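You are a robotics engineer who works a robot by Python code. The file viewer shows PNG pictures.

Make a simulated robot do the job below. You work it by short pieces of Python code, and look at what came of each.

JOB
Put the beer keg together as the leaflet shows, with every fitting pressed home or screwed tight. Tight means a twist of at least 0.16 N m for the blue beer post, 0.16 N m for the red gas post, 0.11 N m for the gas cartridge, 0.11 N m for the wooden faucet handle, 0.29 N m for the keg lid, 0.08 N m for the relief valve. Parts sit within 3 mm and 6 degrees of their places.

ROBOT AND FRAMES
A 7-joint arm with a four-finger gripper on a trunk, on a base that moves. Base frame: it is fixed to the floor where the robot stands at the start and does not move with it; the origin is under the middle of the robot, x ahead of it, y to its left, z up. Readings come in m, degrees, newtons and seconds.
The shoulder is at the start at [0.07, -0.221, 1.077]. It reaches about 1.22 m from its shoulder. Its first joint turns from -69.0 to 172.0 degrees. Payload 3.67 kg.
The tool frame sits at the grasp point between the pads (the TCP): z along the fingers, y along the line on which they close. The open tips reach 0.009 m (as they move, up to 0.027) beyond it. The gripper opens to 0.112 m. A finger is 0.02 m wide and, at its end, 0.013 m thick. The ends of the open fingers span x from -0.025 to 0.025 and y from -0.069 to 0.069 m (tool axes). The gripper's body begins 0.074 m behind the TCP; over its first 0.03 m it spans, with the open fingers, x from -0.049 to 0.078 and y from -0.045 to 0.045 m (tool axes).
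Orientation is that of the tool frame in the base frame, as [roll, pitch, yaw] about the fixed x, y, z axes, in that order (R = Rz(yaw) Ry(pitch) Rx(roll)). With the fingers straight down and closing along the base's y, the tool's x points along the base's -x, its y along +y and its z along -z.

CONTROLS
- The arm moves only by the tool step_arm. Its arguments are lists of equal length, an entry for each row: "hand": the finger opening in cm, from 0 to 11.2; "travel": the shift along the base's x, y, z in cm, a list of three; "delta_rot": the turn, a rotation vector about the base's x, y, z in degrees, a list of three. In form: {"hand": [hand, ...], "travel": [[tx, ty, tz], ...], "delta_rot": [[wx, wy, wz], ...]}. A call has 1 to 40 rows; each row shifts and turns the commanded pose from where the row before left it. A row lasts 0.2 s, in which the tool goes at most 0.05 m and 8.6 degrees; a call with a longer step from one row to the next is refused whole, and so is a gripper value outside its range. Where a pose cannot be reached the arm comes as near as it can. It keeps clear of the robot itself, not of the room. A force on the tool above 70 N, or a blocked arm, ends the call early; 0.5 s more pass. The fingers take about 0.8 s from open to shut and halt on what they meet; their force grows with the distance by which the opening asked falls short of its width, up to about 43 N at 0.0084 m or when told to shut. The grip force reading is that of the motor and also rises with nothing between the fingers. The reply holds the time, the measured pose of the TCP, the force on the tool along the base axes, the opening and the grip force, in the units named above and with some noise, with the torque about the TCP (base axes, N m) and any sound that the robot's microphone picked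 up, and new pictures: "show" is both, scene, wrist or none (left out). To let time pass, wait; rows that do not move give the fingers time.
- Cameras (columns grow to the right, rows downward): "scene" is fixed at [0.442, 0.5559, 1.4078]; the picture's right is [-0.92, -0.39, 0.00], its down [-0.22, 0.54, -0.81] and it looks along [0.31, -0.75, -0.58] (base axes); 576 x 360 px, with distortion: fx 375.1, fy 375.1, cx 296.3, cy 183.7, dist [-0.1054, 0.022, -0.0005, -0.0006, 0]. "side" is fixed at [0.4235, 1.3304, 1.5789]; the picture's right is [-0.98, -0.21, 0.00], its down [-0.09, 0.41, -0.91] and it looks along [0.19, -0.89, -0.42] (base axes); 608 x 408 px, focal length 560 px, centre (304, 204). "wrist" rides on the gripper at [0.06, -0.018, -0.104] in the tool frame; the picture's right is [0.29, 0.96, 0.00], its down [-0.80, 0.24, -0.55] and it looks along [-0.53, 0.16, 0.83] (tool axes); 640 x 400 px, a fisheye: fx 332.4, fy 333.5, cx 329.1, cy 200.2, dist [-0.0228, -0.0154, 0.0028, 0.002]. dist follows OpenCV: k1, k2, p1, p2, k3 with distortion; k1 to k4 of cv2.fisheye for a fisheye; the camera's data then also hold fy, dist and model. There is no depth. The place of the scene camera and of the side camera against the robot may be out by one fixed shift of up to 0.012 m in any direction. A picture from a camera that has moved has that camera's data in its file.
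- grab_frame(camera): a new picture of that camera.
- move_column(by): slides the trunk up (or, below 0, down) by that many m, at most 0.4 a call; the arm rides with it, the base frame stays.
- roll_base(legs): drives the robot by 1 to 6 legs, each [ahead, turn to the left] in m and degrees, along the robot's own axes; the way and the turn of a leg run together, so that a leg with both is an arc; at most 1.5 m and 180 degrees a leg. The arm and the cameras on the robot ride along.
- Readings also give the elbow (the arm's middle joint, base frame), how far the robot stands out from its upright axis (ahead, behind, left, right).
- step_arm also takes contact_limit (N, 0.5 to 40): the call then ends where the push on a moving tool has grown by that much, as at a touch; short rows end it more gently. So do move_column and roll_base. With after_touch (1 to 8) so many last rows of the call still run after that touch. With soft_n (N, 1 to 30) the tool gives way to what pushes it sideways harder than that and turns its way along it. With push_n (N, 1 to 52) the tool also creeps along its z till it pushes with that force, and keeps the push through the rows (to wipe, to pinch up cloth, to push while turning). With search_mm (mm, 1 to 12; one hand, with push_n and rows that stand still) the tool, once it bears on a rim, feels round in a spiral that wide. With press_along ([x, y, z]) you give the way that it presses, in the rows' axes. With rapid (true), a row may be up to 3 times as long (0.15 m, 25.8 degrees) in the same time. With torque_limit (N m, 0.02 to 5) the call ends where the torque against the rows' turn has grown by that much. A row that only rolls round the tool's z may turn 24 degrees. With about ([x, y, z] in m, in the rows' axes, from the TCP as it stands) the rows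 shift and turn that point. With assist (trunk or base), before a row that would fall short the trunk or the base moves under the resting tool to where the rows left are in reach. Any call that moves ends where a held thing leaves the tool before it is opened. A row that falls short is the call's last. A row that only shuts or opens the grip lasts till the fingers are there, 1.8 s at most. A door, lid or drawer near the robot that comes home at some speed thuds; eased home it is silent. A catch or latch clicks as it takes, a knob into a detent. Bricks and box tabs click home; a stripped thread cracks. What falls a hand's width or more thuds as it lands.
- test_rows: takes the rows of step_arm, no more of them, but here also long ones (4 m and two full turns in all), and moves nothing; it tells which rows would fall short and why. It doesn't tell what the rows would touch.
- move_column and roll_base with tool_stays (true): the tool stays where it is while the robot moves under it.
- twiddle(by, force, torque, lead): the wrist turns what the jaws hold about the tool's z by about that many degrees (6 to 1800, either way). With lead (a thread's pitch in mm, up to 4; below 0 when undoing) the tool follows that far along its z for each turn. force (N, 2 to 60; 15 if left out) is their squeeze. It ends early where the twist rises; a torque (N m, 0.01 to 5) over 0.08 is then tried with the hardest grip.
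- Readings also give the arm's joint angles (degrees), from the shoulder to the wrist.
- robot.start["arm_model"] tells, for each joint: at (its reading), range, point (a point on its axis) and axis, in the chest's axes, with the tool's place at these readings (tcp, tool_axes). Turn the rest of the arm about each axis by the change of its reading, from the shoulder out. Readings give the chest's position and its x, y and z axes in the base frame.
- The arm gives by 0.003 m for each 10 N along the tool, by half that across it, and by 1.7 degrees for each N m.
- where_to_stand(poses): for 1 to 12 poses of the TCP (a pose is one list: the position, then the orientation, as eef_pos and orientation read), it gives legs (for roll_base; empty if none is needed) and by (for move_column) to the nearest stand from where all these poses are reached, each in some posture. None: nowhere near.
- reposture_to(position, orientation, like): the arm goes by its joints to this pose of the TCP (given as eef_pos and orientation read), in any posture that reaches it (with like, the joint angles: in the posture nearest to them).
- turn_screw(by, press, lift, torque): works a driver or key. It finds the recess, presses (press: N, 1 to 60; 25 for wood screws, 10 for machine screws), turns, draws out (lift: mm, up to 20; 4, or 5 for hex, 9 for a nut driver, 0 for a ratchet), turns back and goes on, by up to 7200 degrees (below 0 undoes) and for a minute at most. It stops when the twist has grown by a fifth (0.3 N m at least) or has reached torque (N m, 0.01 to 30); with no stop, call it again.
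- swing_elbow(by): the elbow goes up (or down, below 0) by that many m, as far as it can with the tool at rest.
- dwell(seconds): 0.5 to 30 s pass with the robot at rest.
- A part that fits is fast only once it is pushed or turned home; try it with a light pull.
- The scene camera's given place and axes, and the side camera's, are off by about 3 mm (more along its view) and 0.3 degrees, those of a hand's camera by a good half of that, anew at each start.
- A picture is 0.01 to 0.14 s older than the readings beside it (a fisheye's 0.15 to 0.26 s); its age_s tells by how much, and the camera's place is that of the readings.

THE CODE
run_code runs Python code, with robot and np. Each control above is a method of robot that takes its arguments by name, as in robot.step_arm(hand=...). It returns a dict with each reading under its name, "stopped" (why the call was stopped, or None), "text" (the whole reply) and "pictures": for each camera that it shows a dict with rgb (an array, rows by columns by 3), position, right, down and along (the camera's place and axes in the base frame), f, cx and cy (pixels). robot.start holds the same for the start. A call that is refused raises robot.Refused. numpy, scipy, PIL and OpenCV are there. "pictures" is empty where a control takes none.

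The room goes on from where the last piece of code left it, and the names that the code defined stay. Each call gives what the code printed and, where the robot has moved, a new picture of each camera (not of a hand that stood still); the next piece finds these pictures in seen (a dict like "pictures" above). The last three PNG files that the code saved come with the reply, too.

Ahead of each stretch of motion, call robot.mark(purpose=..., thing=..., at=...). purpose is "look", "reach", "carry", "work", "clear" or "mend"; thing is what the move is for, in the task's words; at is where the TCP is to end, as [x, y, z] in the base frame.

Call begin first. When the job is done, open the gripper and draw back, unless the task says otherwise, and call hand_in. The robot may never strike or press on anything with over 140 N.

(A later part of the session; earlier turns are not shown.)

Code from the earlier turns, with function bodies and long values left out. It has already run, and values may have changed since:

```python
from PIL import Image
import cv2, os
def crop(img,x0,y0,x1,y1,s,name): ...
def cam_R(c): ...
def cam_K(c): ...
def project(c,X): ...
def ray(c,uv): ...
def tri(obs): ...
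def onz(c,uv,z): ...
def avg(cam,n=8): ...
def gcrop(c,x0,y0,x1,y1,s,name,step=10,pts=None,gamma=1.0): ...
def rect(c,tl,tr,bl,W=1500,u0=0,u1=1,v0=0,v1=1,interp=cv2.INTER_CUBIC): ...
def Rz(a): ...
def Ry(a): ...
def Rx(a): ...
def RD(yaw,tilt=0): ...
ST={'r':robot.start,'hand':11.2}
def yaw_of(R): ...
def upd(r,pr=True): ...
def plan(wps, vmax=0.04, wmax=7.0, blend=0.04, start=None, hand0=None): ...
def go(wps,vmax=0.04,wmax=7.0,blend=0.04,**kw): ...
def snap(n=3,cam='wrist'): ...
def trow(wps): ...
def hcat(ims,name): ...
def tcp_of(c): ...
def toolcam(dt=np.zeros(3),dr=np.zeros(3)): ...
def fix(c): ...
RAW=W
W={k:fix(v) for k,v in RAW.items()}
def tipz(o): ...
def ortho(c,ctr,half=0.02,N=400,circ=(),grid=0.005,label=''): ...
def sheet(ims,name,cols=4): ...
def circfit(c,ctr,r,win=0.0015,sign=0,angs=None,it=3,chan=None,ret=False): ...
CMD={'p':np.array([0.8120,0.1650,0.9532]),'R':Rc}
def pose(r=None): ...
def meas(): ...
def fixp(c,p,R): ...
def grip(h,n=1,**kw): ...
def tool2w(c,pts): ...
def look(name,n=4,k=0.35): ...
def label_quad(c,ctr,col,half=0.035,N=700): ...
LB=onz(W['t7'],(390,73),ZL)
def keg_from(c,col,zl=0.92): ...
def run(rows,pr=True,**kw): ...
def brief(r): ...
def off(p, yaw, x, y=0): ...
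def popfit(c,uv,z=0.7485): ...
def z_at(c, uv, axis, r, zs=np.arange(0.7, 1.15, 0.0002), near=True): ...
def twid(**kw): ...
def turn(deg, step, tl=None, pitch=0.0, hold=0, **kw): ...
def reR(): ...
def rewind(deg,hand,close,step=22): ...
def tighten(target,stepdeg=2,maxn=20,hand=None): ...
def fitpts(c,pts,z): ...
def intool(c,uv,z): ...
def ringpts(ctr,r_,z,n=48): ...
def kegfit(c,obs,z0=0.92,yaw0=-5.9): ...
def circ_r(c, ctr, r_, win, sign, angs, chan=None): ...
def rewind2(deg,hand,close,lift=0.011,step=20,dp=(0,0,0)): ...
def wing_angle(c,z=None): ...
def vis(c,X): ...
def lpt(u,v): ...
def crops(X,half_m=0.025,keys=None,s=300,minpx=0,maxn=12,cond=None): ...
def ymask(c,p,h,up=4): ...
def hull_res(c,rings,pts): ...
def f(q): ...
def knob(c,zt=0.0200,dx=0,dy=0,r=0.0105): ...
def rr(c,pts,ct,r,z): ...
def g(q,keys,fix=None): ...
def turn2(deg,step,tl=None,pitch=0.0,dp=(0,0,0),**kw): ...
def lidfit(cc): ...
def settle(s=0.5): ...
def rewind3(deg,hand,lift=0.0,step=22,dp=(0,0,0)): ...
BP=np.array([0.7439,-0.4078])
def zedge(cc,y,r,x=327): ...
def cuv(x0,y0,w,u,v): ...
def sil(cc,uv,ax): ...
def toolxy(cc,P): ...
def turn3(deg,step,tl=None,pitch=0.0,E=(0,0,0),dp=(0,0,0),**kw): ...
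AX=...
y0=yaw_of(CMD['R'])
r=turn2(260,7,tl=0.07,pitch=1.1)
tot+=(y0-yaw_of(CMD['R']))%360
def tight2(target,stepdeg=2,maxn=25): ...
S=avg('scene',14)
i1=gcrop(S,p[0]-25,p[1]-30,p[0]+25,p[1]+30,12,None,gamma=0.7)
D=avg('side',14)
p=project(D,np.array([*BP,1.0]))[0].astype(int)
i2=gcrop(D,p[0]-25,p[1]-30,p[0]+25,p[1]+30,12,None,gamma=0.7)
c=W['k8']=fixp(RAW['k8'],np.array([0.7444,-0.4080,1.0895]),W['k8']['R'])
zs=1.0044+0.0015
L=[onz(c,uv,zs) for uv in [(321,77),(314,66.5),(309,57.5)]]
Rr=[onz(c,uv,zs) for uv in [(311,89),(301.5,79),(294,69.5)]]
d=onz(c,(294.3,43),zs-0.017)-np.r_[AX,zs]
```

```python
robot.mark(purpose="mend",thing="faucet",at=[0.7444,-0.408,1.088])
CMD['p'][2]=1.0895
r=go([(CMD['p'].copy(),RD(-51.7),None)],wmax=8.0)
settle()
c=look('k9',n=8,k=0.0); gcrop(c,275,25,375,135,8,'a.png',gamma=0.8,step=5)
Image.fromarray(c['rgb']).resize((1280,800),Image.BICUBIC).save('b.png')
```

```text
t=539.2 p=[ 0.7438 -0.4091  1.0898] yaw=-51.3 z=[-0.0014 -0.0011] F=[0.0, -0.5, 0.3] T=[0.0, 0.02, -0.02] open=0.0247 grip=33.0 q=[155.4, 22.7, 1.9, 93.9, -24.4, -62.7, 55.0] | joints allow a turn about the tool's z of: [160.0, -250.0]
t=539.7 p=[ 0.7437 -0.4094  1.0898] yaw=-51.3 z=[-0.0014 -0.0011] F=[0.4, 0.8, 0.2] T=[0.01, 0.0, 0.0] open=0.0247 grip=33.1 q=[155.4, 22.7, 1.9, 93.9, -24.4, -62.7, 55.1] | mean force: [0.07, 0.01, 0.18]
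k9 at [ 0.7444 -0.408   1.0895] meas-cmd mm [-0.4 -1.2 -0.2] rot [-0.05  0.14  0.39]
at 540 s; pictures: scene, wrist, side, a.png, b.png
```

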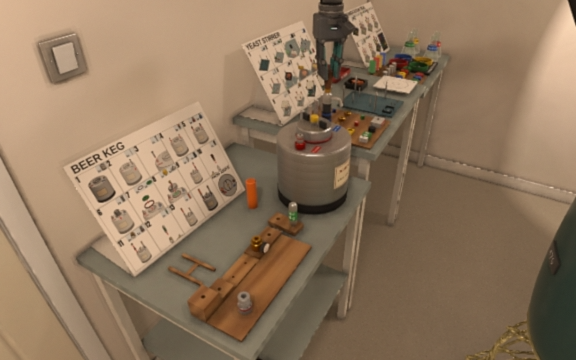

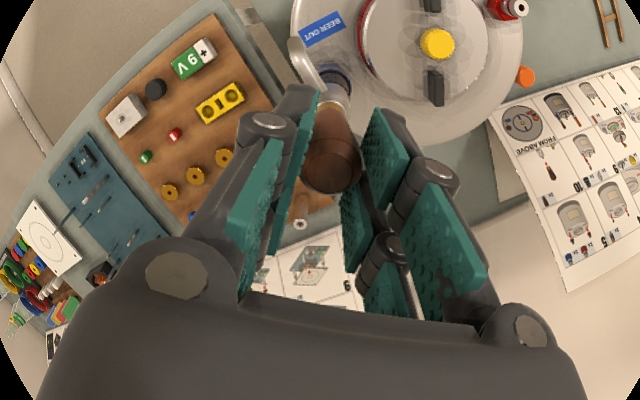

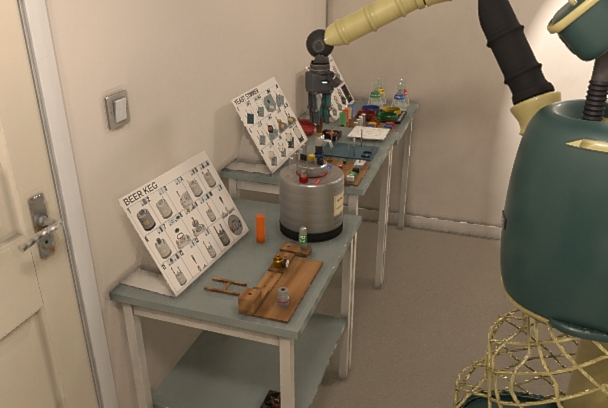

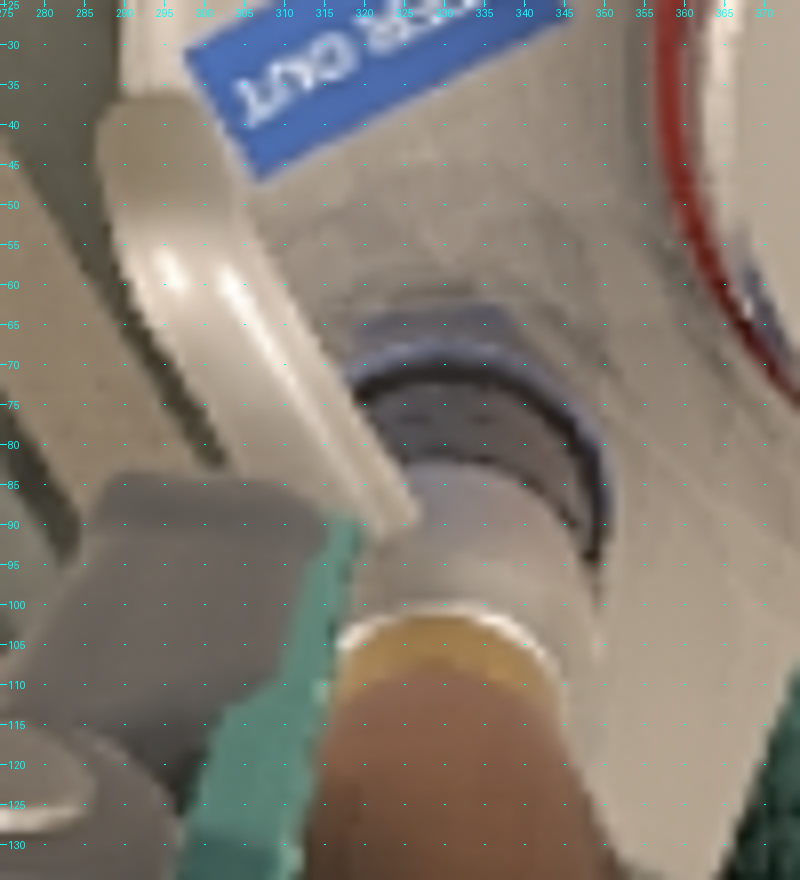

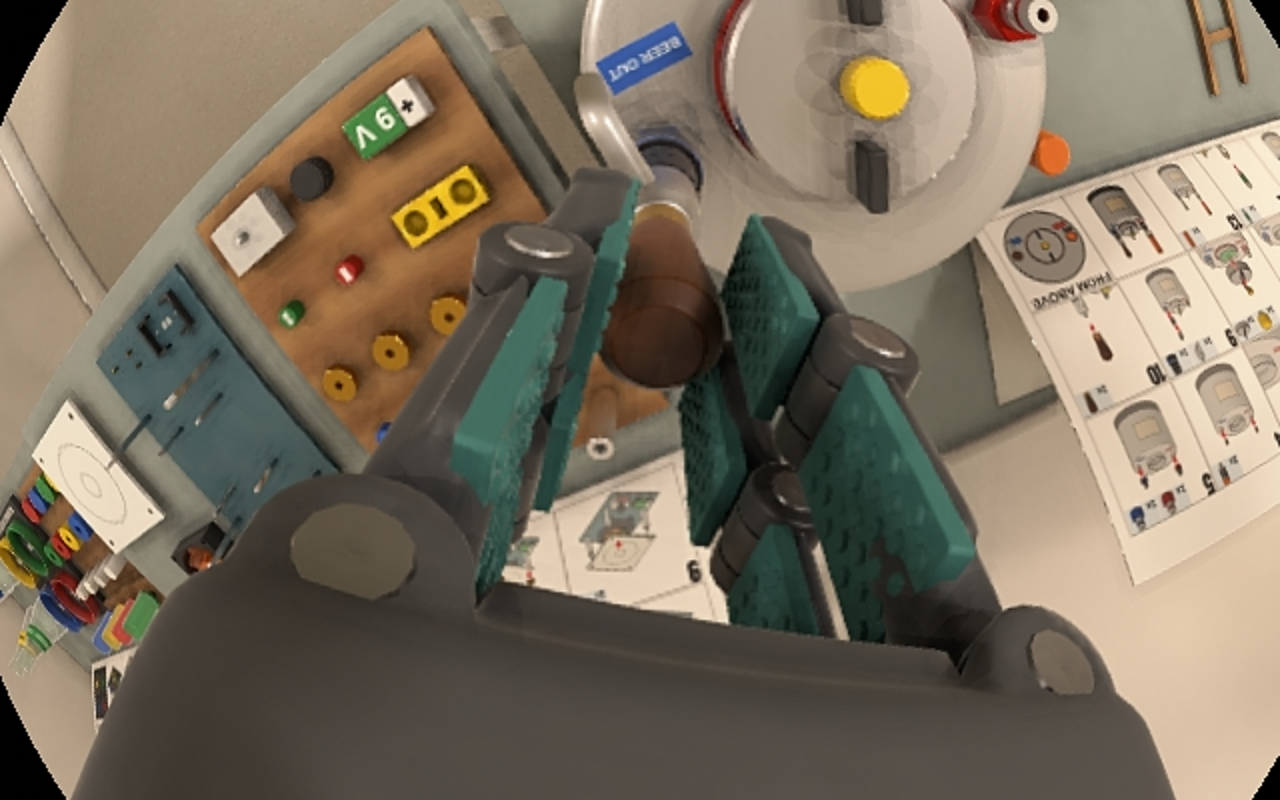

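```python
z0=meas()[0][2]
r=run({'hand':[1.6]*8,'travel':[[0,0,-0.15]]*4+[[0,0,-0.25]]*2+[[0,0,0]]*2,'delta_rot':[[0,0,0]]*8})
print(z0,meas()[0][2])
c=look('k10',n=8,k=0.0); hcat([gcrop(W[k],285,25,365,125,8,None,gamma=0.8,step=5) for k in ['k9','k10']],'a.png')
```

```text
t=541.3 p=[ 0.7443 -0.4062  1.0877] yaw=-51.2 z=[ 0.003  -0.0065] F=[-1.0, -1.1, 19.7] T=[-0.1, 0.08, 0.02] open=0.0247 grip=33.1 q=[155.2, 22.5, 1.8, 94.0, -24.4, -62.3, 55.1] | mean force: [0.11, -1.03, 18.92] | joints allow a turn about the tool's z of: [160.0, -250.0]
1.0893176480899966 1.0878437662222642
k10 at [ 0.7444 -0.408   1.0785] meas-cmd mm [-0.7  1.6  9.3] rot [-0.33 -0.14  0.44]
at 541 s; pictures: scene, wrist, side, a.png
```

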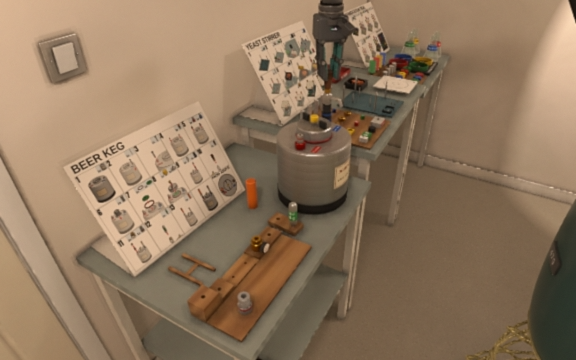

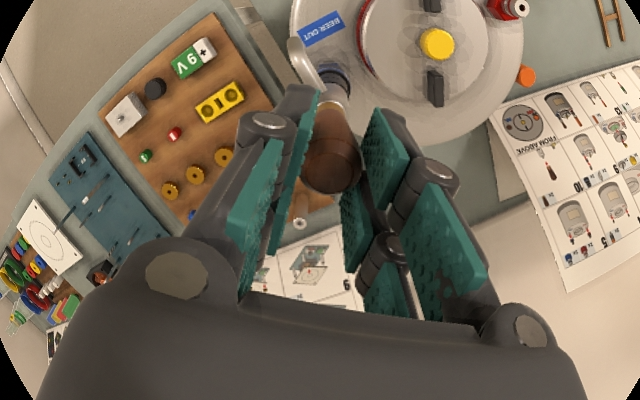

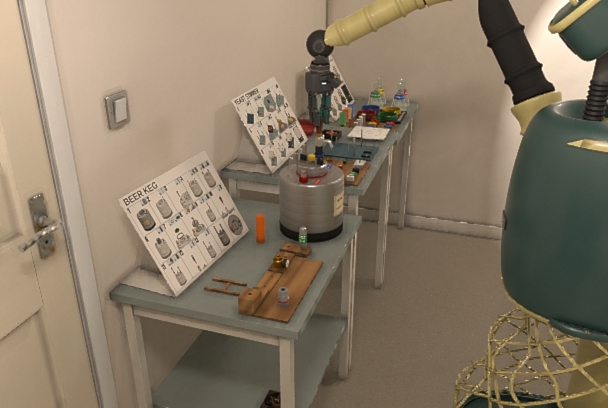

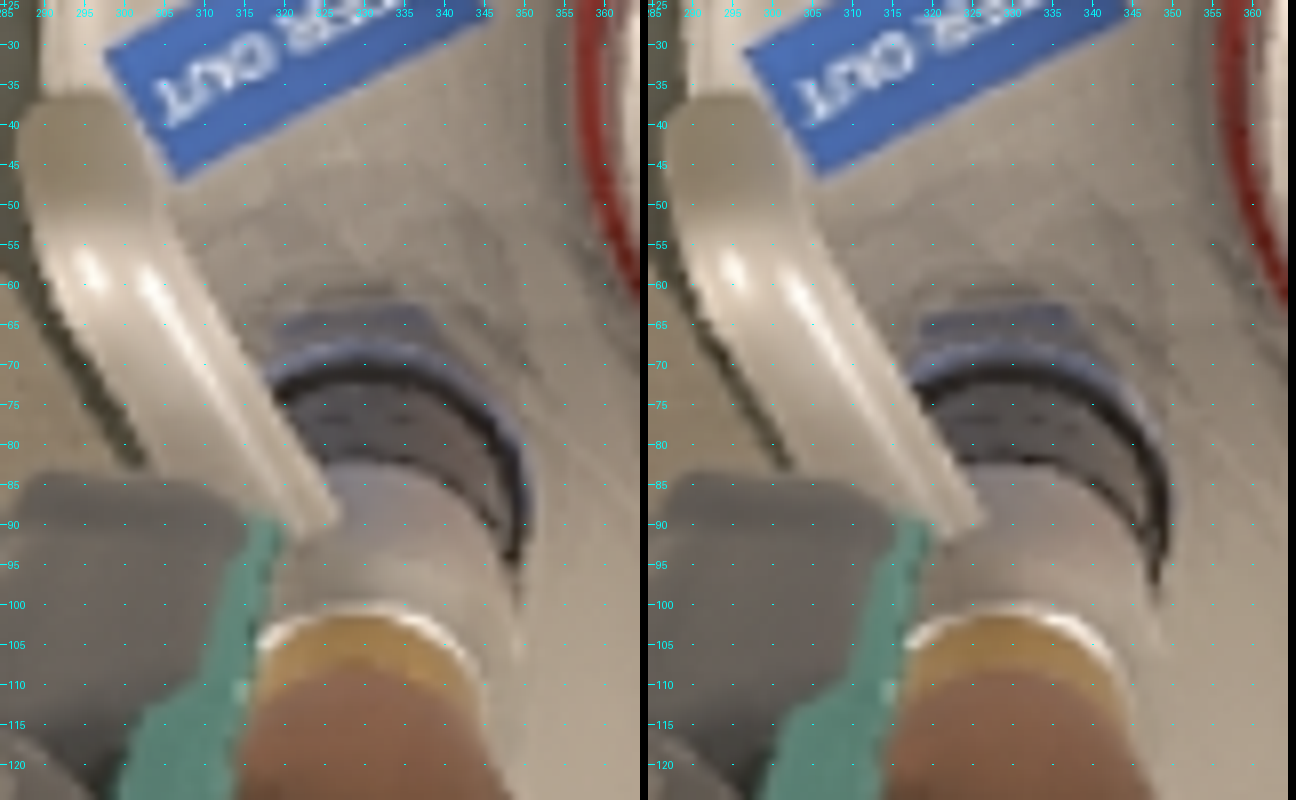

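```python
hist=[]
for i in range(3):
    r=run({'hand':[1.6]*2,'travel':[[0,0,0]]*2,'delta_rot':[[0,0,-1.0]]*2},pr=False); hist.append(r['torque'][2])
    ex=[l for l in r['text'].split('\n') if 'heard' in l or 'stopped' in l]
    if ex: print(ex); break
    if hist[-1]>0.17: break
print(hist); settle()
c=look('k11',n=8,k=0.0); hcat([gcrop(W[k],285,25,365,125,8,None,gamma=0.8,step=5) for k in ['k10','k11']],'a.png')
```

```text
[0.12, 0.11, 0.15]
t=543.8 p=[ 0.7439 -0.4092  1.0892] yaw=-57.1 z=[ 0.0072 -0.0016] F=[-0.3, 0.7, 19.0] T=[-0.06, 0.04, 0.06] open=0.0247 grip=33.3 q=[155.4, 21.4, 0.5, 94.1, -22.5, -61.5, 59.4] | mean force: [-0.65, -0.3, 18.62]
k11 at [ 0.7444 -0.408   1.0785] meas-cmd mm [-0.5 -0.5 10. ] rot [-0.05 -0.36  0.56]
at 544 s; pictures: scene, wrist, side, a.png
```

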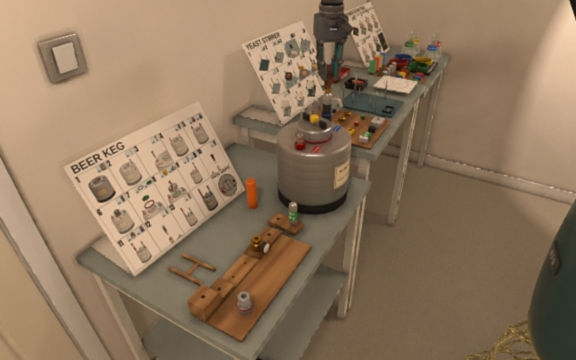

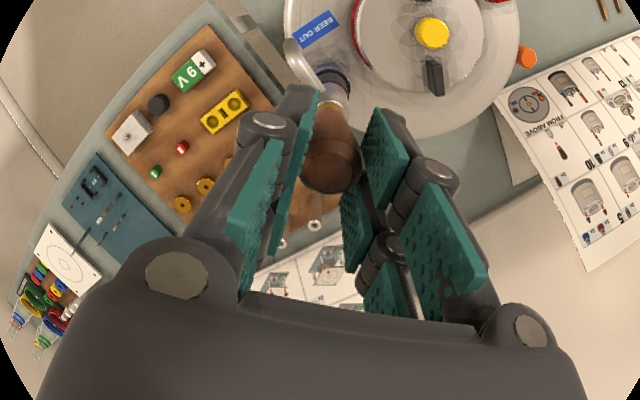

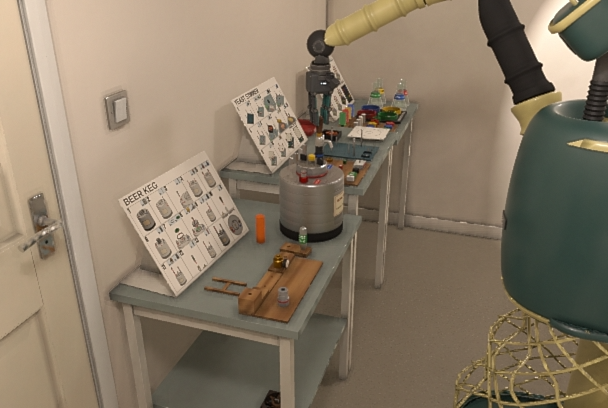

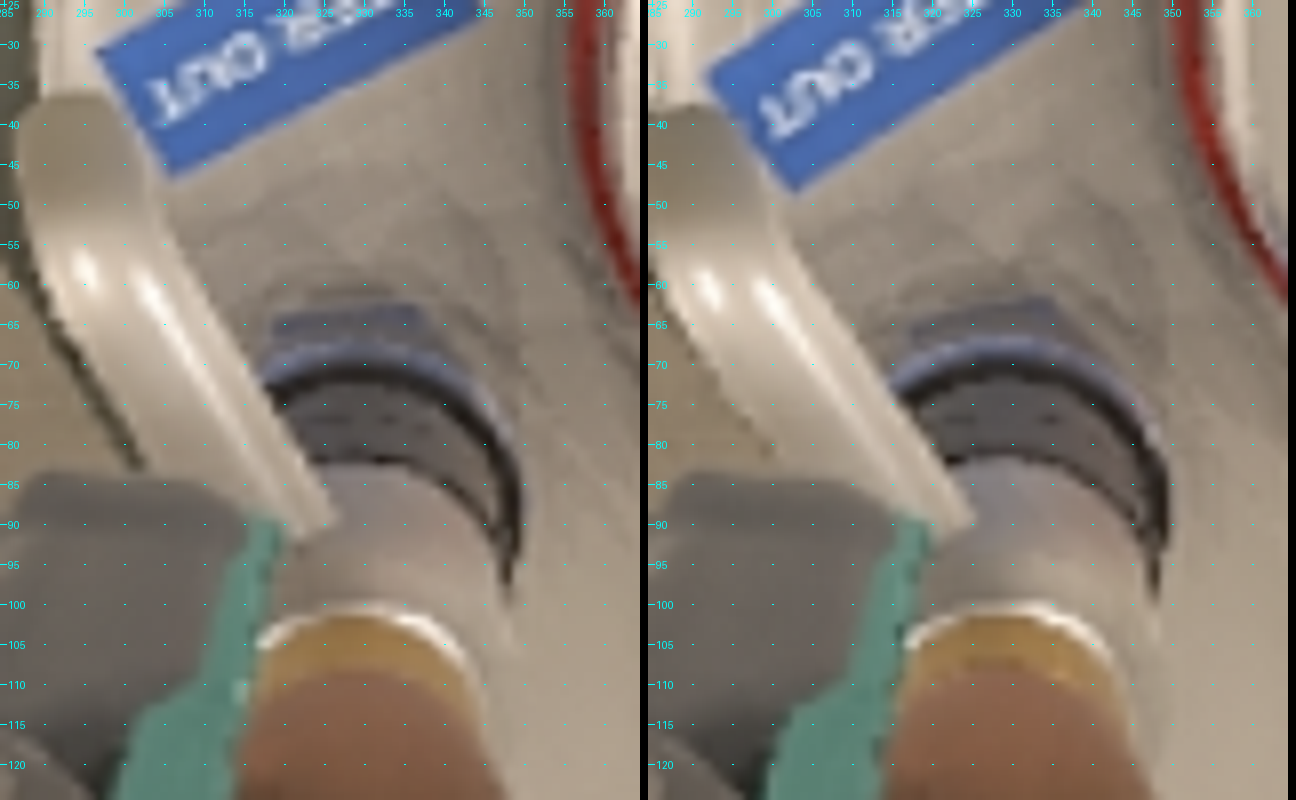

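```python
robot.mark(purpose="work",thing="wooden faucet handle",at=[0.7444,-0.408,1.088])
r=run({'hand':[1.2]*3,'travel':[[0,0,-0.3],[0,0,-0.3],[0,0,0]],'delta_rot':[[0,0,0]]*3})
hist=[]
for i in range(4):
    r=run({'hand':[1.2]*2,'travel':[[0,0,0]]*2,'delta_rot':[[0,0,-1.0]]*2},pr=False); hist.append(r['torque'][2])
    ex=[l for l in r['text'].split('\n') if 'heard' in l or 'stopped' in l]
    if ex: print(ex); break
    if hist[-1]>0.21 or (len(hist)>1 and np.mean(hist[-2:])>=0.17): break
print(hist); settle()
c=look('k12',n=8,k=0.0); hcat([gcrop(W[k],275,25,355,125,8,None,gamma=0.8,step=5) for k in ['k11','k12']],'a.png')
```

```text
t=544.5 p=[ 0.7459 -0.4071  1.0884] yaw=-57.1 z=[ 0.0072 -0.0016] F=[0.6, 0.5, 29.3] T=[-0.07, 0.01, -0.01] open=0.0247 grip=42.1 q=[155.2, 21.3, 0.5, 94.0, -22.5, -61.4, 59.4] | joints allow a turn about the tool's z of: [150.0, -260.0]
[0.08, 0.1, 0.04, 0.14]
t=547.8 p=[ 0.7455 -0.4079  1.0862] yaw=-65.0 z=[ 0.0108 -0.0065] F=[-0.1, 0.4, 24.6] T=[-0.08, -0.06, 0.05] open=0.0247 grip=42.0 q=[155.3, 19.9, -0.9, 94.3, -20.5, -60.4, 65.9] | mean force: [0.32, -0.76, 24.6]
k12 at [ 0.7444 -0.408   1.0725] meas-cmd mm [ 1.1  1.3 13.7] rot [-0.27 -0.63  0.65]
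at 548 s; pictures: scene, wrist, side, a.png
```

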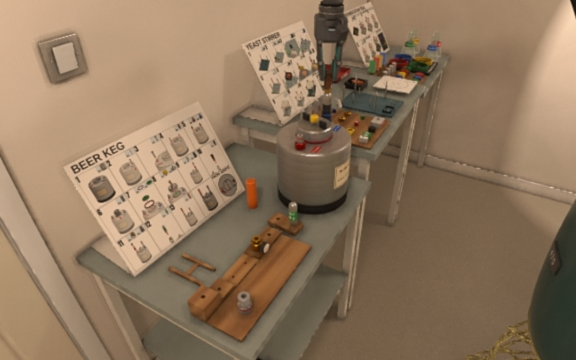

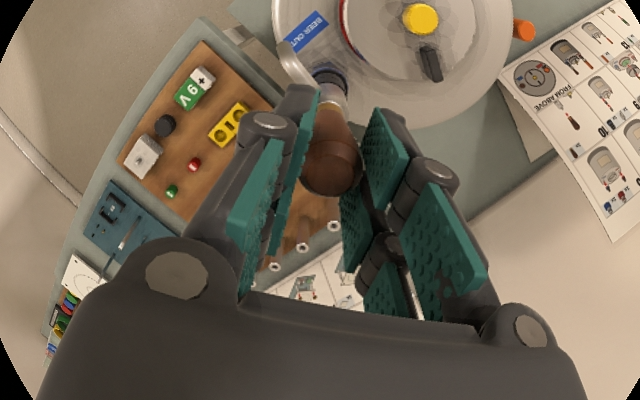

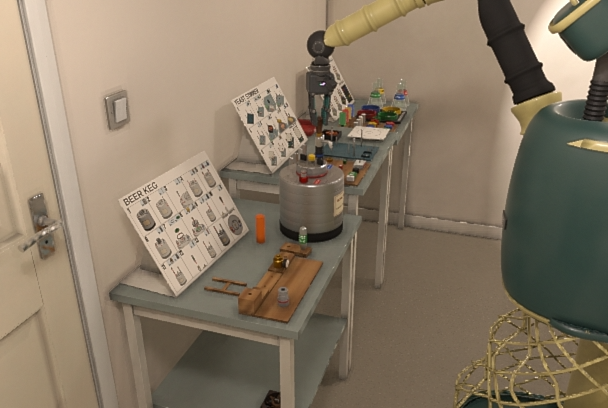

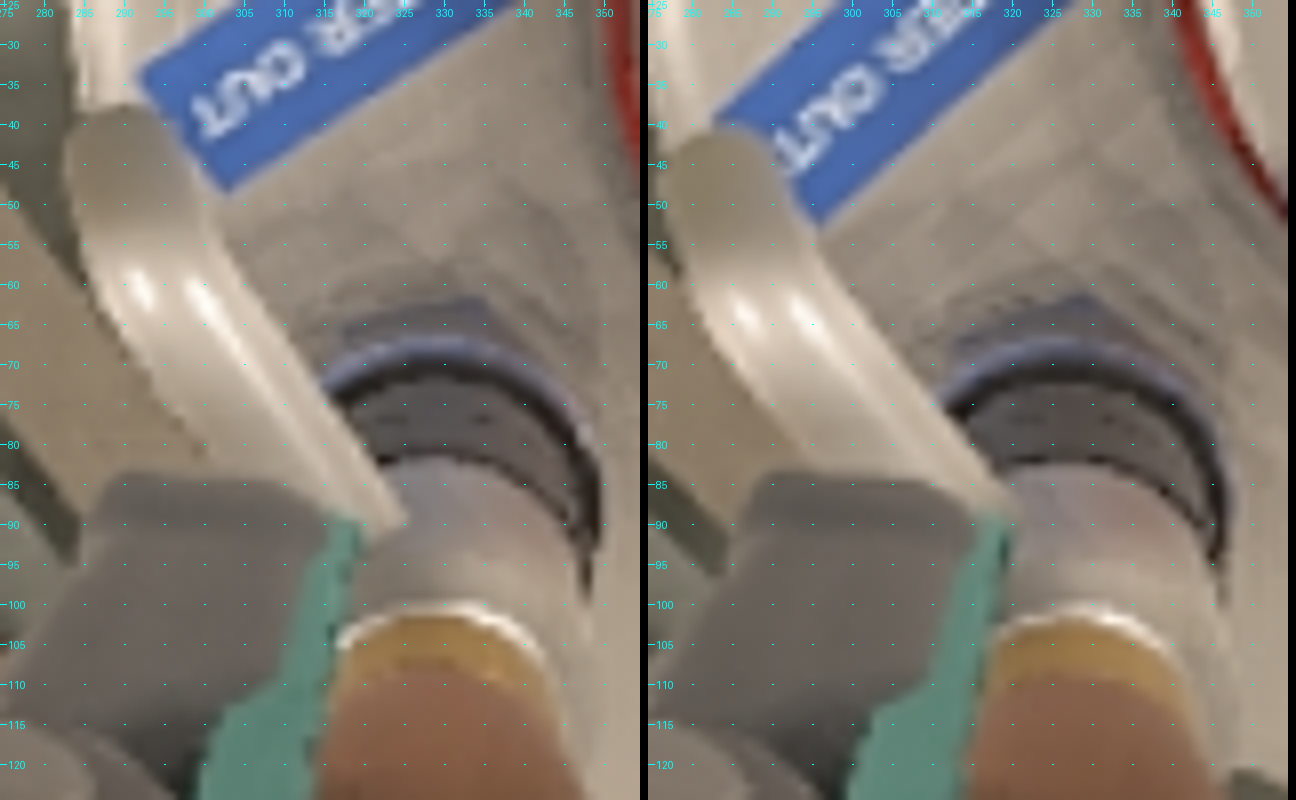

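```python
def spout_ang(cc,tip,zt):
    # axis from the ferrule's near arc, direction against the blue label's edge
    d=onz(cc,tip,zt); return d
for k,zt in (('k9',1.0895),('k10',1.0880),('k11',1.0880),('k12',1.0860)):
    m=RAW[k]['meas']; W[k]=fixp(RAW[k],np.array([0.7444,-0.408,zt]),m[1])
ims=[]
for k in ('k9','k10','k11','k12'):
    cc=W[k]
    L,a,sz,e=label_quad(cc,LB,'b'); 
    a0=yaw_of(cc['R'])+180+16.7
    o=circfit(cc,(0.7444,-0.408,0.9855),0.0118,win=0.0015,angs=np.arange(-10,80,3)+a0)
    print(k,'label',L.round(4),round(a,2),round(e,2),'base',o[0].round(4),round(o[1],4))
    ims.append(ortho(cc,(0.7444-0.03,-0.408+0.003,1.0044),half=0.03,N=380,label=k))
hcat(ims,'a.png')
ims=[]
for k in ('k9','k10','k11','k12'):
    a=W[k]['rgb'][125:200,293:368].astype(float); g=a[...,0]; g=g-cv2.GaussianBlur(g,(0,0),5); g=np.clip(128+g*18,0,255).astype(np.uint8)
    ims.append(Image.fromarray(g).convert('RGB').resize((375,375),Image.BICUBIC))
hcat(ims,'b.png')
```

```text
k9 label [ 0.7057 -0.3894  0.92  ] -5.56 0.06 base [ 0.7451 -0.4072  0.9855] 0.0122
k10 label [ 0.706  -0.3905  0.92  ] -5.57 0.05 base [ 0.7425 -0.4069  0.9855] 0.0095
k11 label [ 0.7062 -0.3895  0.92  ] -5.74 0.05 base [ 0.7421 -0.4057  0.9855] 0.009
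k12 label [ 0.7053 -0.3906  0.92  ] -5.74 0.07 base [ 0.7538 -0.4194  0.9855] 0.0263
at 548 s; pictures: a.png, b.png
```

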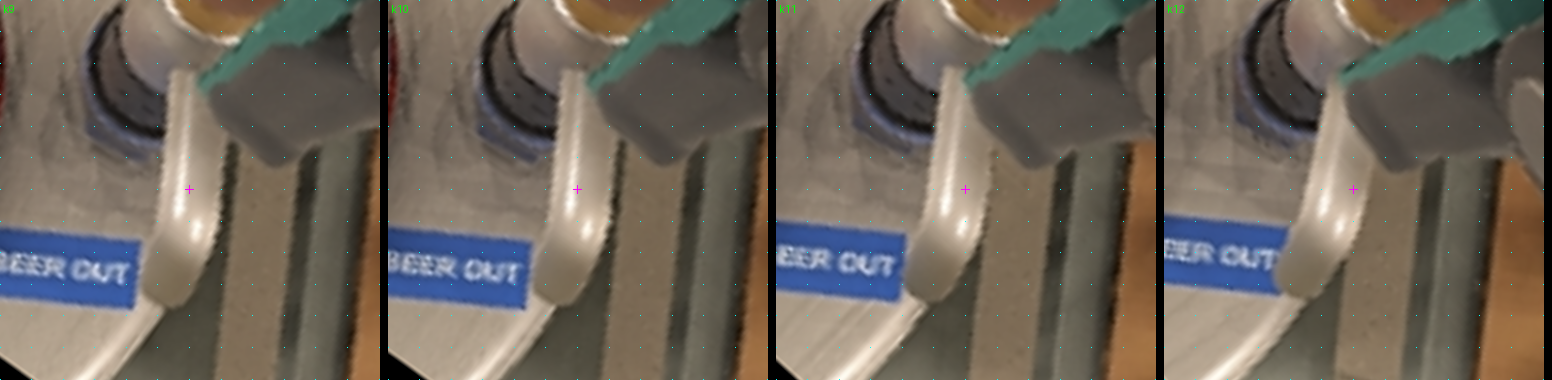

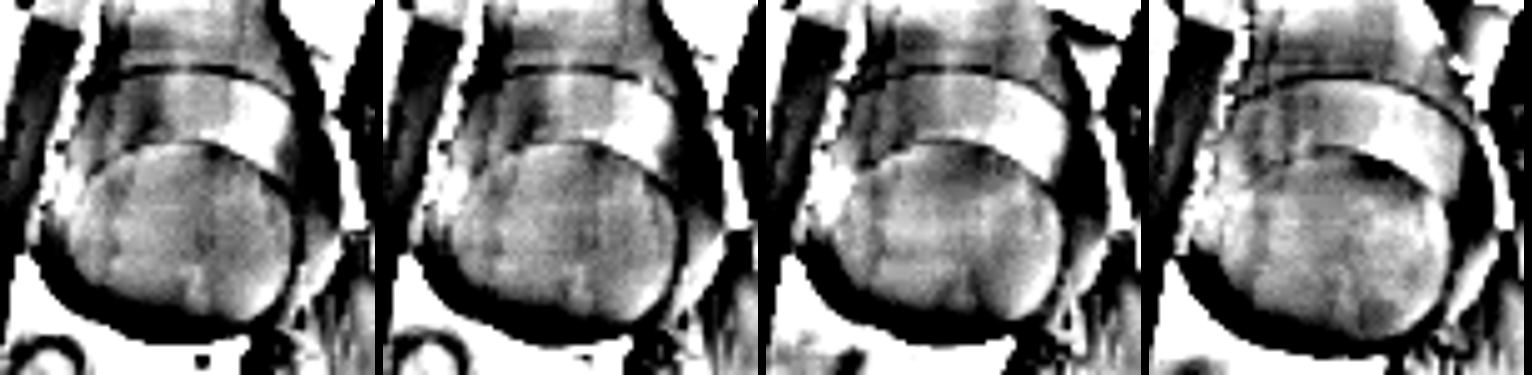

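```python
r=run({'hand':[1.2]*13,'travel':[[0,0,-0.25]]+[[0,0,-0.015]]*12,'delta_rot':[[0,0,0]]+[[0,0,-3.0]]*12},torque_limit=0.16)
print(r['text'])
if r['stopped']:
    m=meas(); CMD['R']=m[1]; CMD['p']=m[0]
c=look('k13',n=8,k=0.0); hcat([gcrop(W[k],265,25,355,125,7,None,gamma=0.8,step=5) for k in ['k12','k13']],'a.png')
```

```text
t=552.7 p=[ 0.7433 -0.4081  1.0811] yaw=-101.0 z=[0.0127 0.0011] F=[3.0, 0.9, 21.5] T=[-0.01, -0.15, 0.1] open=0.0233 grip=39.1 q=[154.5, 12.7, -8.4, 94.7, -9.0, -57.7, 92.6] | joints allow a turn about the tool's z of: [110.0, -300.0]
time: 552.7
eef_pos: [0.7433, -0.4081, 1.0811]
orientation: [179.3, -0.2, 79.0]
wrist_force: [3.0, 0.9, 21.5]
torque: [-0.01, -0.15, 0.1]
opening: 0.0233
grip_force: 39.1
joint angles: [154.5, 12.7, -8.4, 94.7, -9.0, -57.7, 92.6]
elbow: [0.3208, -0.3409, 1.5233]
joints allow a turn about the tool's z of: [110.0, -300.0]
trunk travel left (down, up): [-0.53, 0.31]
robot x, y, heading: [0.0045, -0.0016, -0.0]
stands out: [0.799, 0.28, 0.3, 0.459]
chest position: [-0.0013, 0.0011, 1.0813]
chest axes: [[1.0, 0.0, 0.0013], [0.0, 1.0, -0.0005], [-0.0013, 0.0005, 1.0]]
k13 at [ 0.7444 -0.408   1.0682] meas-cmd mm [-1.4  0.6 12.9] rot [ 0.07 -0.7   0.74]
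at 553 s; pictures: scene, wrist, side, a.png
```

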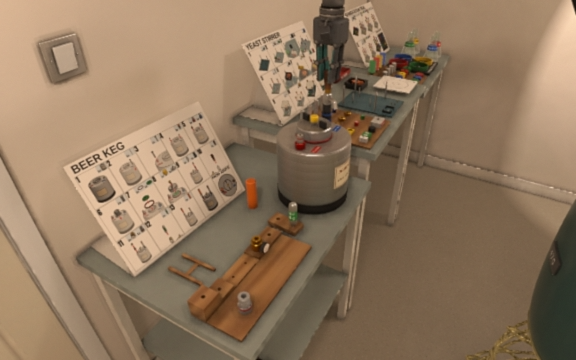

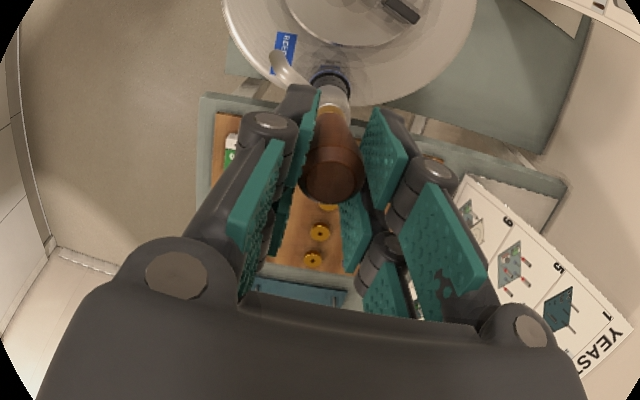

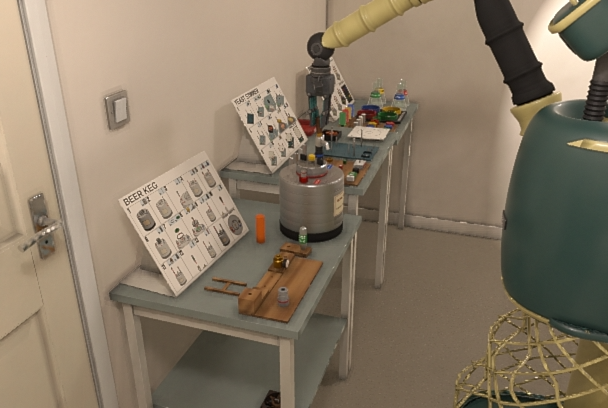

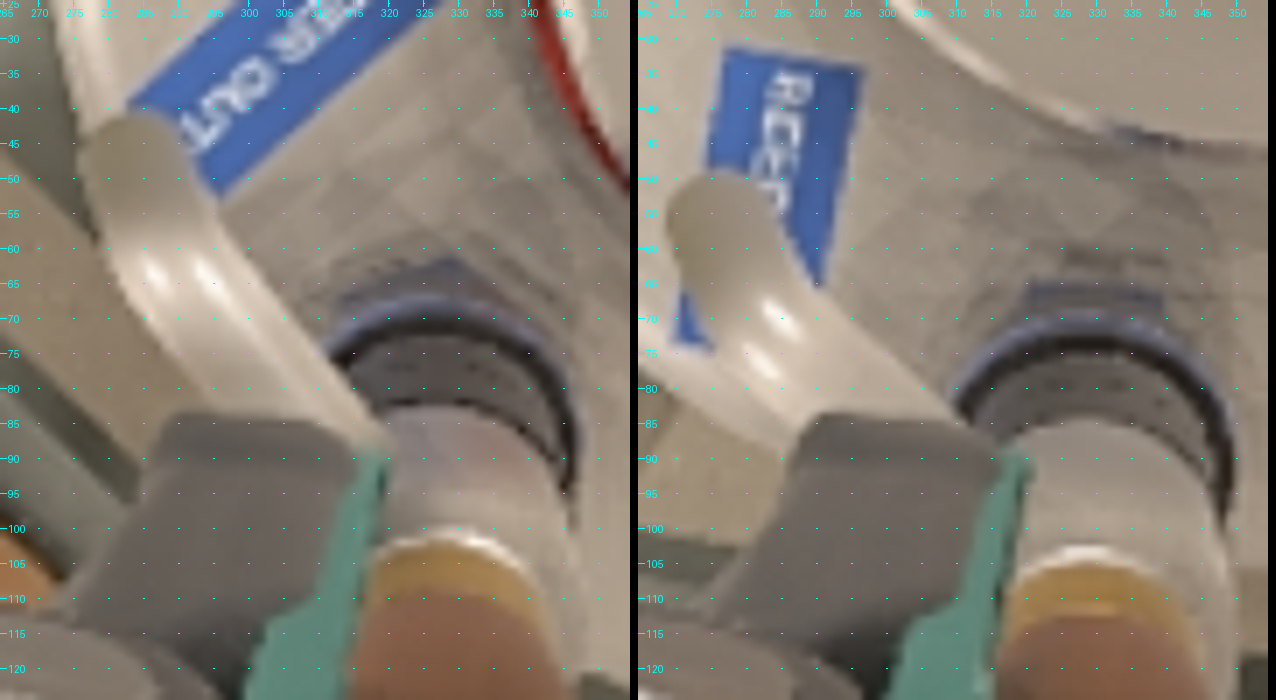

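```python
robot.mark(purpose="mend",thing="faucet",at=[0.7444,-0.408,1.098])
r=run({'hand':[1.2]*3,'travel':[[0,0,0.6],[0,0,0.55],[0,0,0]],'delta_rot':[[0,0,0]]*3}); settle()
c=look('k14',n=8,k=0.0); m=meas(); W['k14']=c=fixp(RAW['k14'],np.r_[0.7444,-0.408,m[0][2]],m[1])
i1=gcrop(c,260,35,355,125,8,None,gamma=0.8,step=5)
i2=ortho(c,(0.7444-0.02,-0.408+0.012,1.0044),half=0.035,N=720); hcat([i1,i2],'a.png')
print(label_quad(c,LB,'b'))
```

```text
t=553.4 p=[ 0.7436 -0.4085  1.0814] yaw=-101.2 z=[0.0055 0.0007] F=[2.4, -0.4, 0.6] T=[0.02, -0.14, -0.01] open=0.0233 grip=39.7 q=[154.6, 12.5, -8.5, 94.6, -8.7, -58.2, 92.7] | joints allow a turn about the tool's z of: [110.0, -300.0]
t=553.9 p=[ 0.7438 -0.4084  1.0815] yaw=-101.2 z=[ 0.0034 -0.0007] F=[1.1, 0.1, -0.5] T=[-0.04, -0.15, 0.02] open=0.0233 grip=39.1 q=[154.5, 12.4, -8.5, 94.6, -8.7, -58.3, 92.6] | mean force: [1.37, 0.16, 0.09]
k14 at [ 0.7444 -0.408   1.0797] meas-cmd mm [-0.7  0.1  1.3] rot [ 0.03 -0.2   0.51]
(array([ 0.7071, -0.3836,  0.92  ]), np.float64(-5.462614629549987), array([16.5122, 25.4403]), np.float64(0.1139625282746276))
at 554 s; pictures: scene, wrist, side, a.png
```

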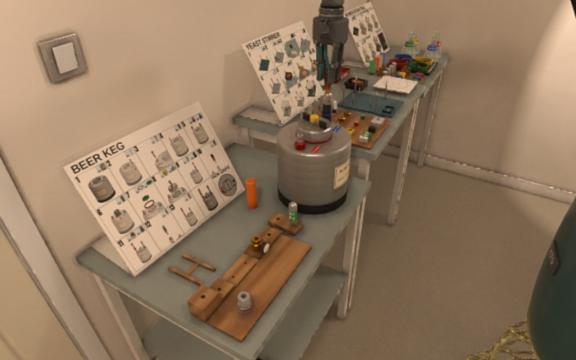

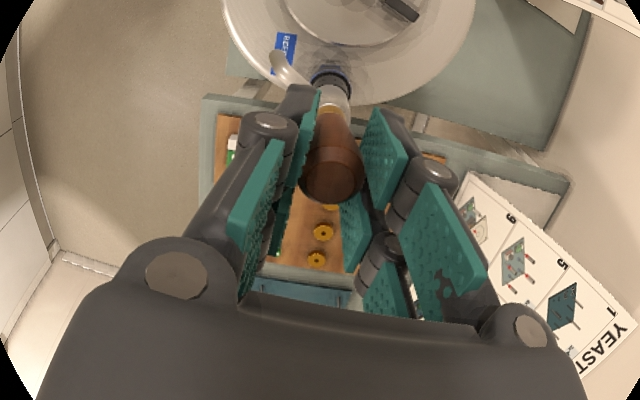

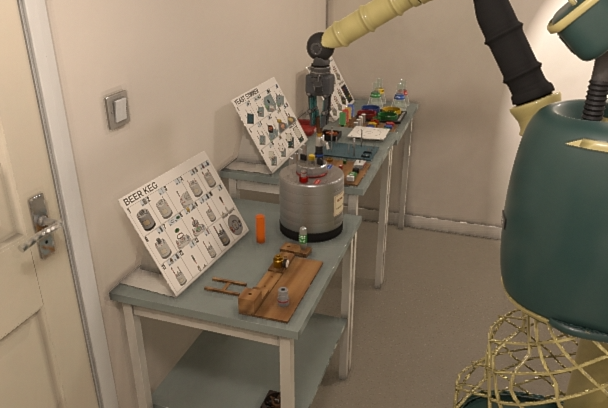

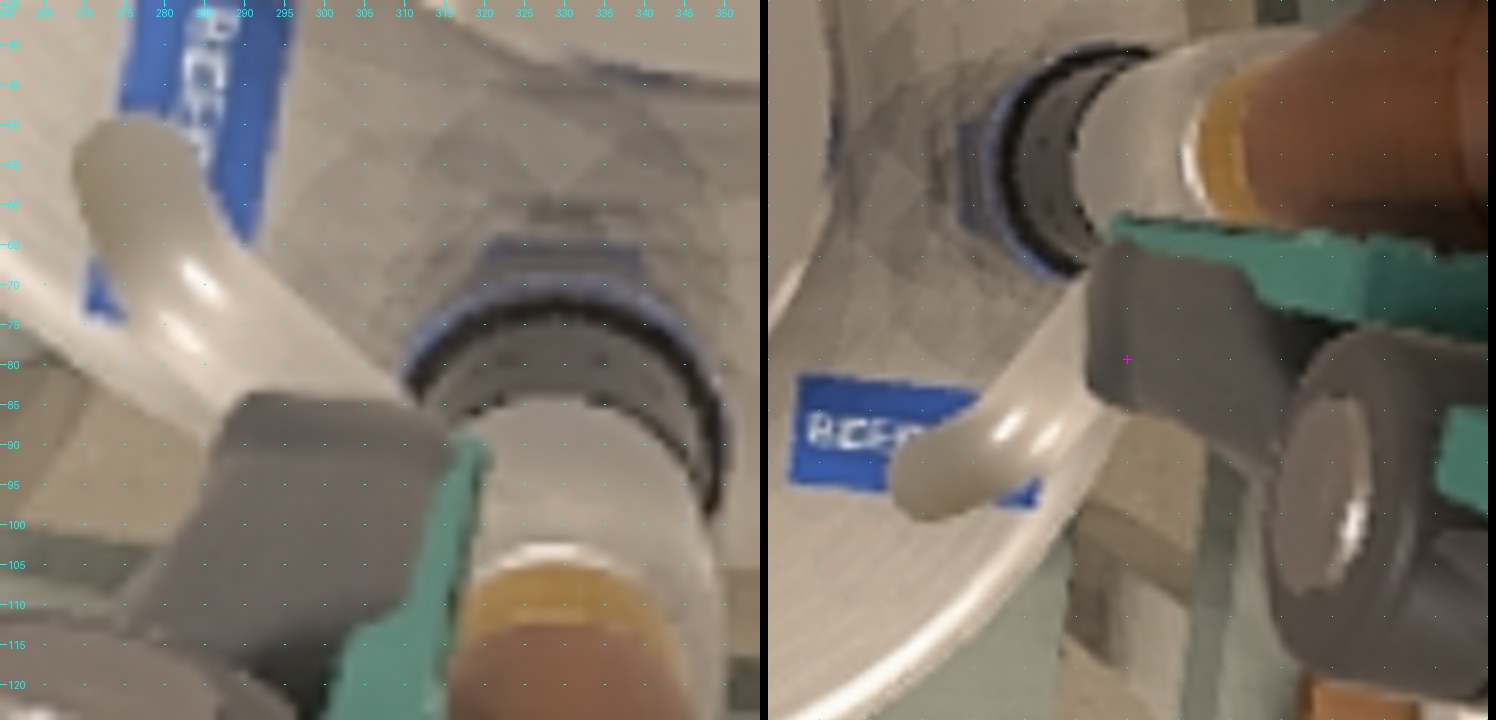

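```python
def ang(d): return np.degrees(np.arctan2(d[1],d[0]))
d=onz(c,(276.3,56),0.9875)-np.r_[AX,0.9875]; a1=ang(d); print(d.round(4),a1)
e0,e1=onz(c,(309,82.5),1.0044),onz(c,(293,67.8),1.0044); a2=ang(e1-e0); print(a2)
mid=(onz(c,(293,67.8),1.0044)+onz(c,(281.5,82.3),1.0044))/2; a3=ang(mid-np.r_[AX,1.0044]); print(a3)
k9=W['k9']; print('k9',ang(onz(k9,(294.3,43),0.9875+0.001)-np.r_[AX,0]),ang(onz(k9,(309,58),1.0054)-onz(k9,(325,84),1.0054)),yaw_of(k9['R']))
print(yaw_of(c['R']),yaw_of(CMD['R']))
```

```text
[-0.0339  0.0285  0.    ] 139.95645013198944
140.21016311985272
140.30584022446345
k9 174.52127137049885 175.19423736708086 -51.31331009549164
-101.19230499816321 -101.70000000000013
at 554 s; pictures: none, as the robot has not moved
```

```python
CMD['p'][2]=1.0805
r=go([((0.7447,-0.408,1.097),RD(-66.8),None)],vmax=0.004,wmax=7); settle()
c=look('k15',n=8,k=0.0); m=meas(); W['k15']=c=fixp(RAW['k15'],CMD['p'].copy(),m[1])
zb=CMD['p'][2]-(1.081-0.9855)
pts=np.vstack([project(c,np.array(ringpts(AX,0.0118,0.9855,48))),project(c,np.array(ringpts(AX,0.0117,zb,48)))])
gcrop(c,260,35,360,125,10,'a.png',gamma=0.8,step=5,pts=pts)
print(label_quad(c,LB,'b'), ang(onz(c,(276.3,56),zb+0.002)-np.r_[AX,0]))
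```

```text
t=555.9 p=[ 0.7452 -0.4081  1.0982] yaw=-66.4 z=[-0.0055 -0.0005] F=[-0.7, 0.3, -1.3] T=[-0.02, -0.01, -0.02] open=0.0233 grip=39.7 q=[155.7, 19.5, -1.2, 93.3, -19.6, -62.5, 66.4] | joints allow a turn about the tool's z of: [140.0, -270.0]
t=556.4 p=[ 0.7452 -0.4079  1.0983] yaw=-66.4 z=[-0.0055 -0.0005] F=[0.5, -0.1, -1.3] T=[-0.02, 0.0, 0.0] open=0.0233 grip=39.4 q=[155.7, 19.5, -1.2, 93.3, -19.6, -62.5, 66.4] | mean force: [-0.04, 0.23, -1.09]
k15 at [ 0.7447 -0.408   1.097 ] meas-cmd mm [ 0.  -0.3  0.3] rot [-0.03  0.29  0.36]
(array([ 0.7057, -0.3888,  0.92  ]), np.float64(-5.620697610012717), array([15.7721, 35.5941]), np.float64(0.058652811471601035)) 175.1890112406966
at 556 s; pictures: scene, wrist, side, a.png
```

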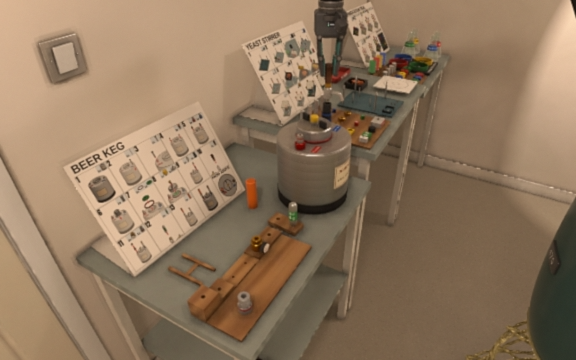

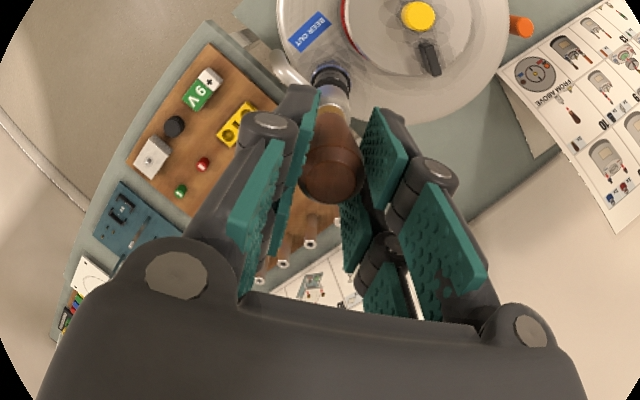

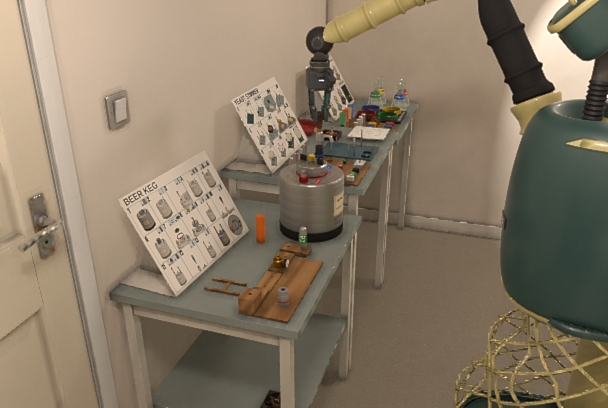

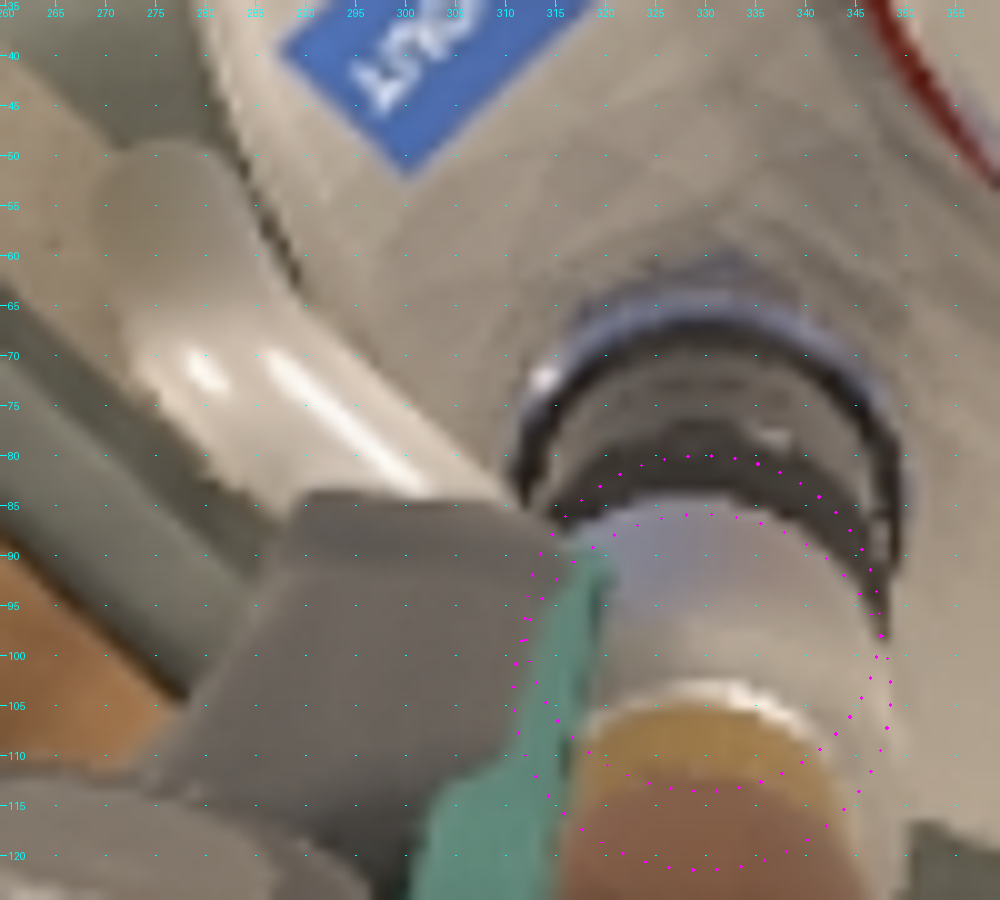

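```python
r=go([((0.7446,-0.408,1.074),RD(-66.8),None)],vmax=0.0035,contact_limit=8)
print(r['text'])
```

```text
t=558.7 p=[ 0.7454 -0.4083  1.081 ] yaw=-66.4 z=[-0.0007  0.0016] F=[0.0, 0.8, 1.2] T=[0.08, -0.01, -0.01] open=0.0233 grip=39.5 q=[155.0, 19.5, -1.5, 94.3, -19.5, -60.4, 66.4] | joints allow a turn about the tool's z of: [150.0, -270.0] | stopped in row 9: the force on the tool changed by as much as was asked; the commanded pose now lies on the row's line, as far along as the tool got
  rebased [ 0.7446 -0.408   1.0816] meas [ 0.7446 -0.4076  1.0816]
time: 558.7
eef_pos: [0.7454, -0.4083, 1.081]
orientation: [180.0, -0.1, 113.6]
wrist_force: [0.0, 0.8, 1.2]
torque: [0.08, -0.01, -0.01]
opening: 0.0233
grip_force: 39.5
joint angles: [155.0, 19.5, -1.5, 94.3, -19.5, -60.4, 66.4]
elbow: [0.3098, -0.3974, 1.5101]
joints allow a turn about the tool's z of: [150.0, -270.0]
trunk travel left (down, up): [-0.53, 0.31]
robot x, y, heading: [0.0045, -0.0016, -0.0]
stands out: [0.796, 0.28, 0.3, 0.475]
chest position: [0.0003, -0.0017, 1.081]
chest axes: [[1.0, 0.0, -0.0001], [0.0, 1.0, 0.0003], [0.0001, -0.0003, 1.0]]
stopped in row 9: the force on the tool changed by as much as was asked; the commanded pose now lies on the row's line, as far along as the tool got
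at 559 s; pictures: scene, wrist, side
```

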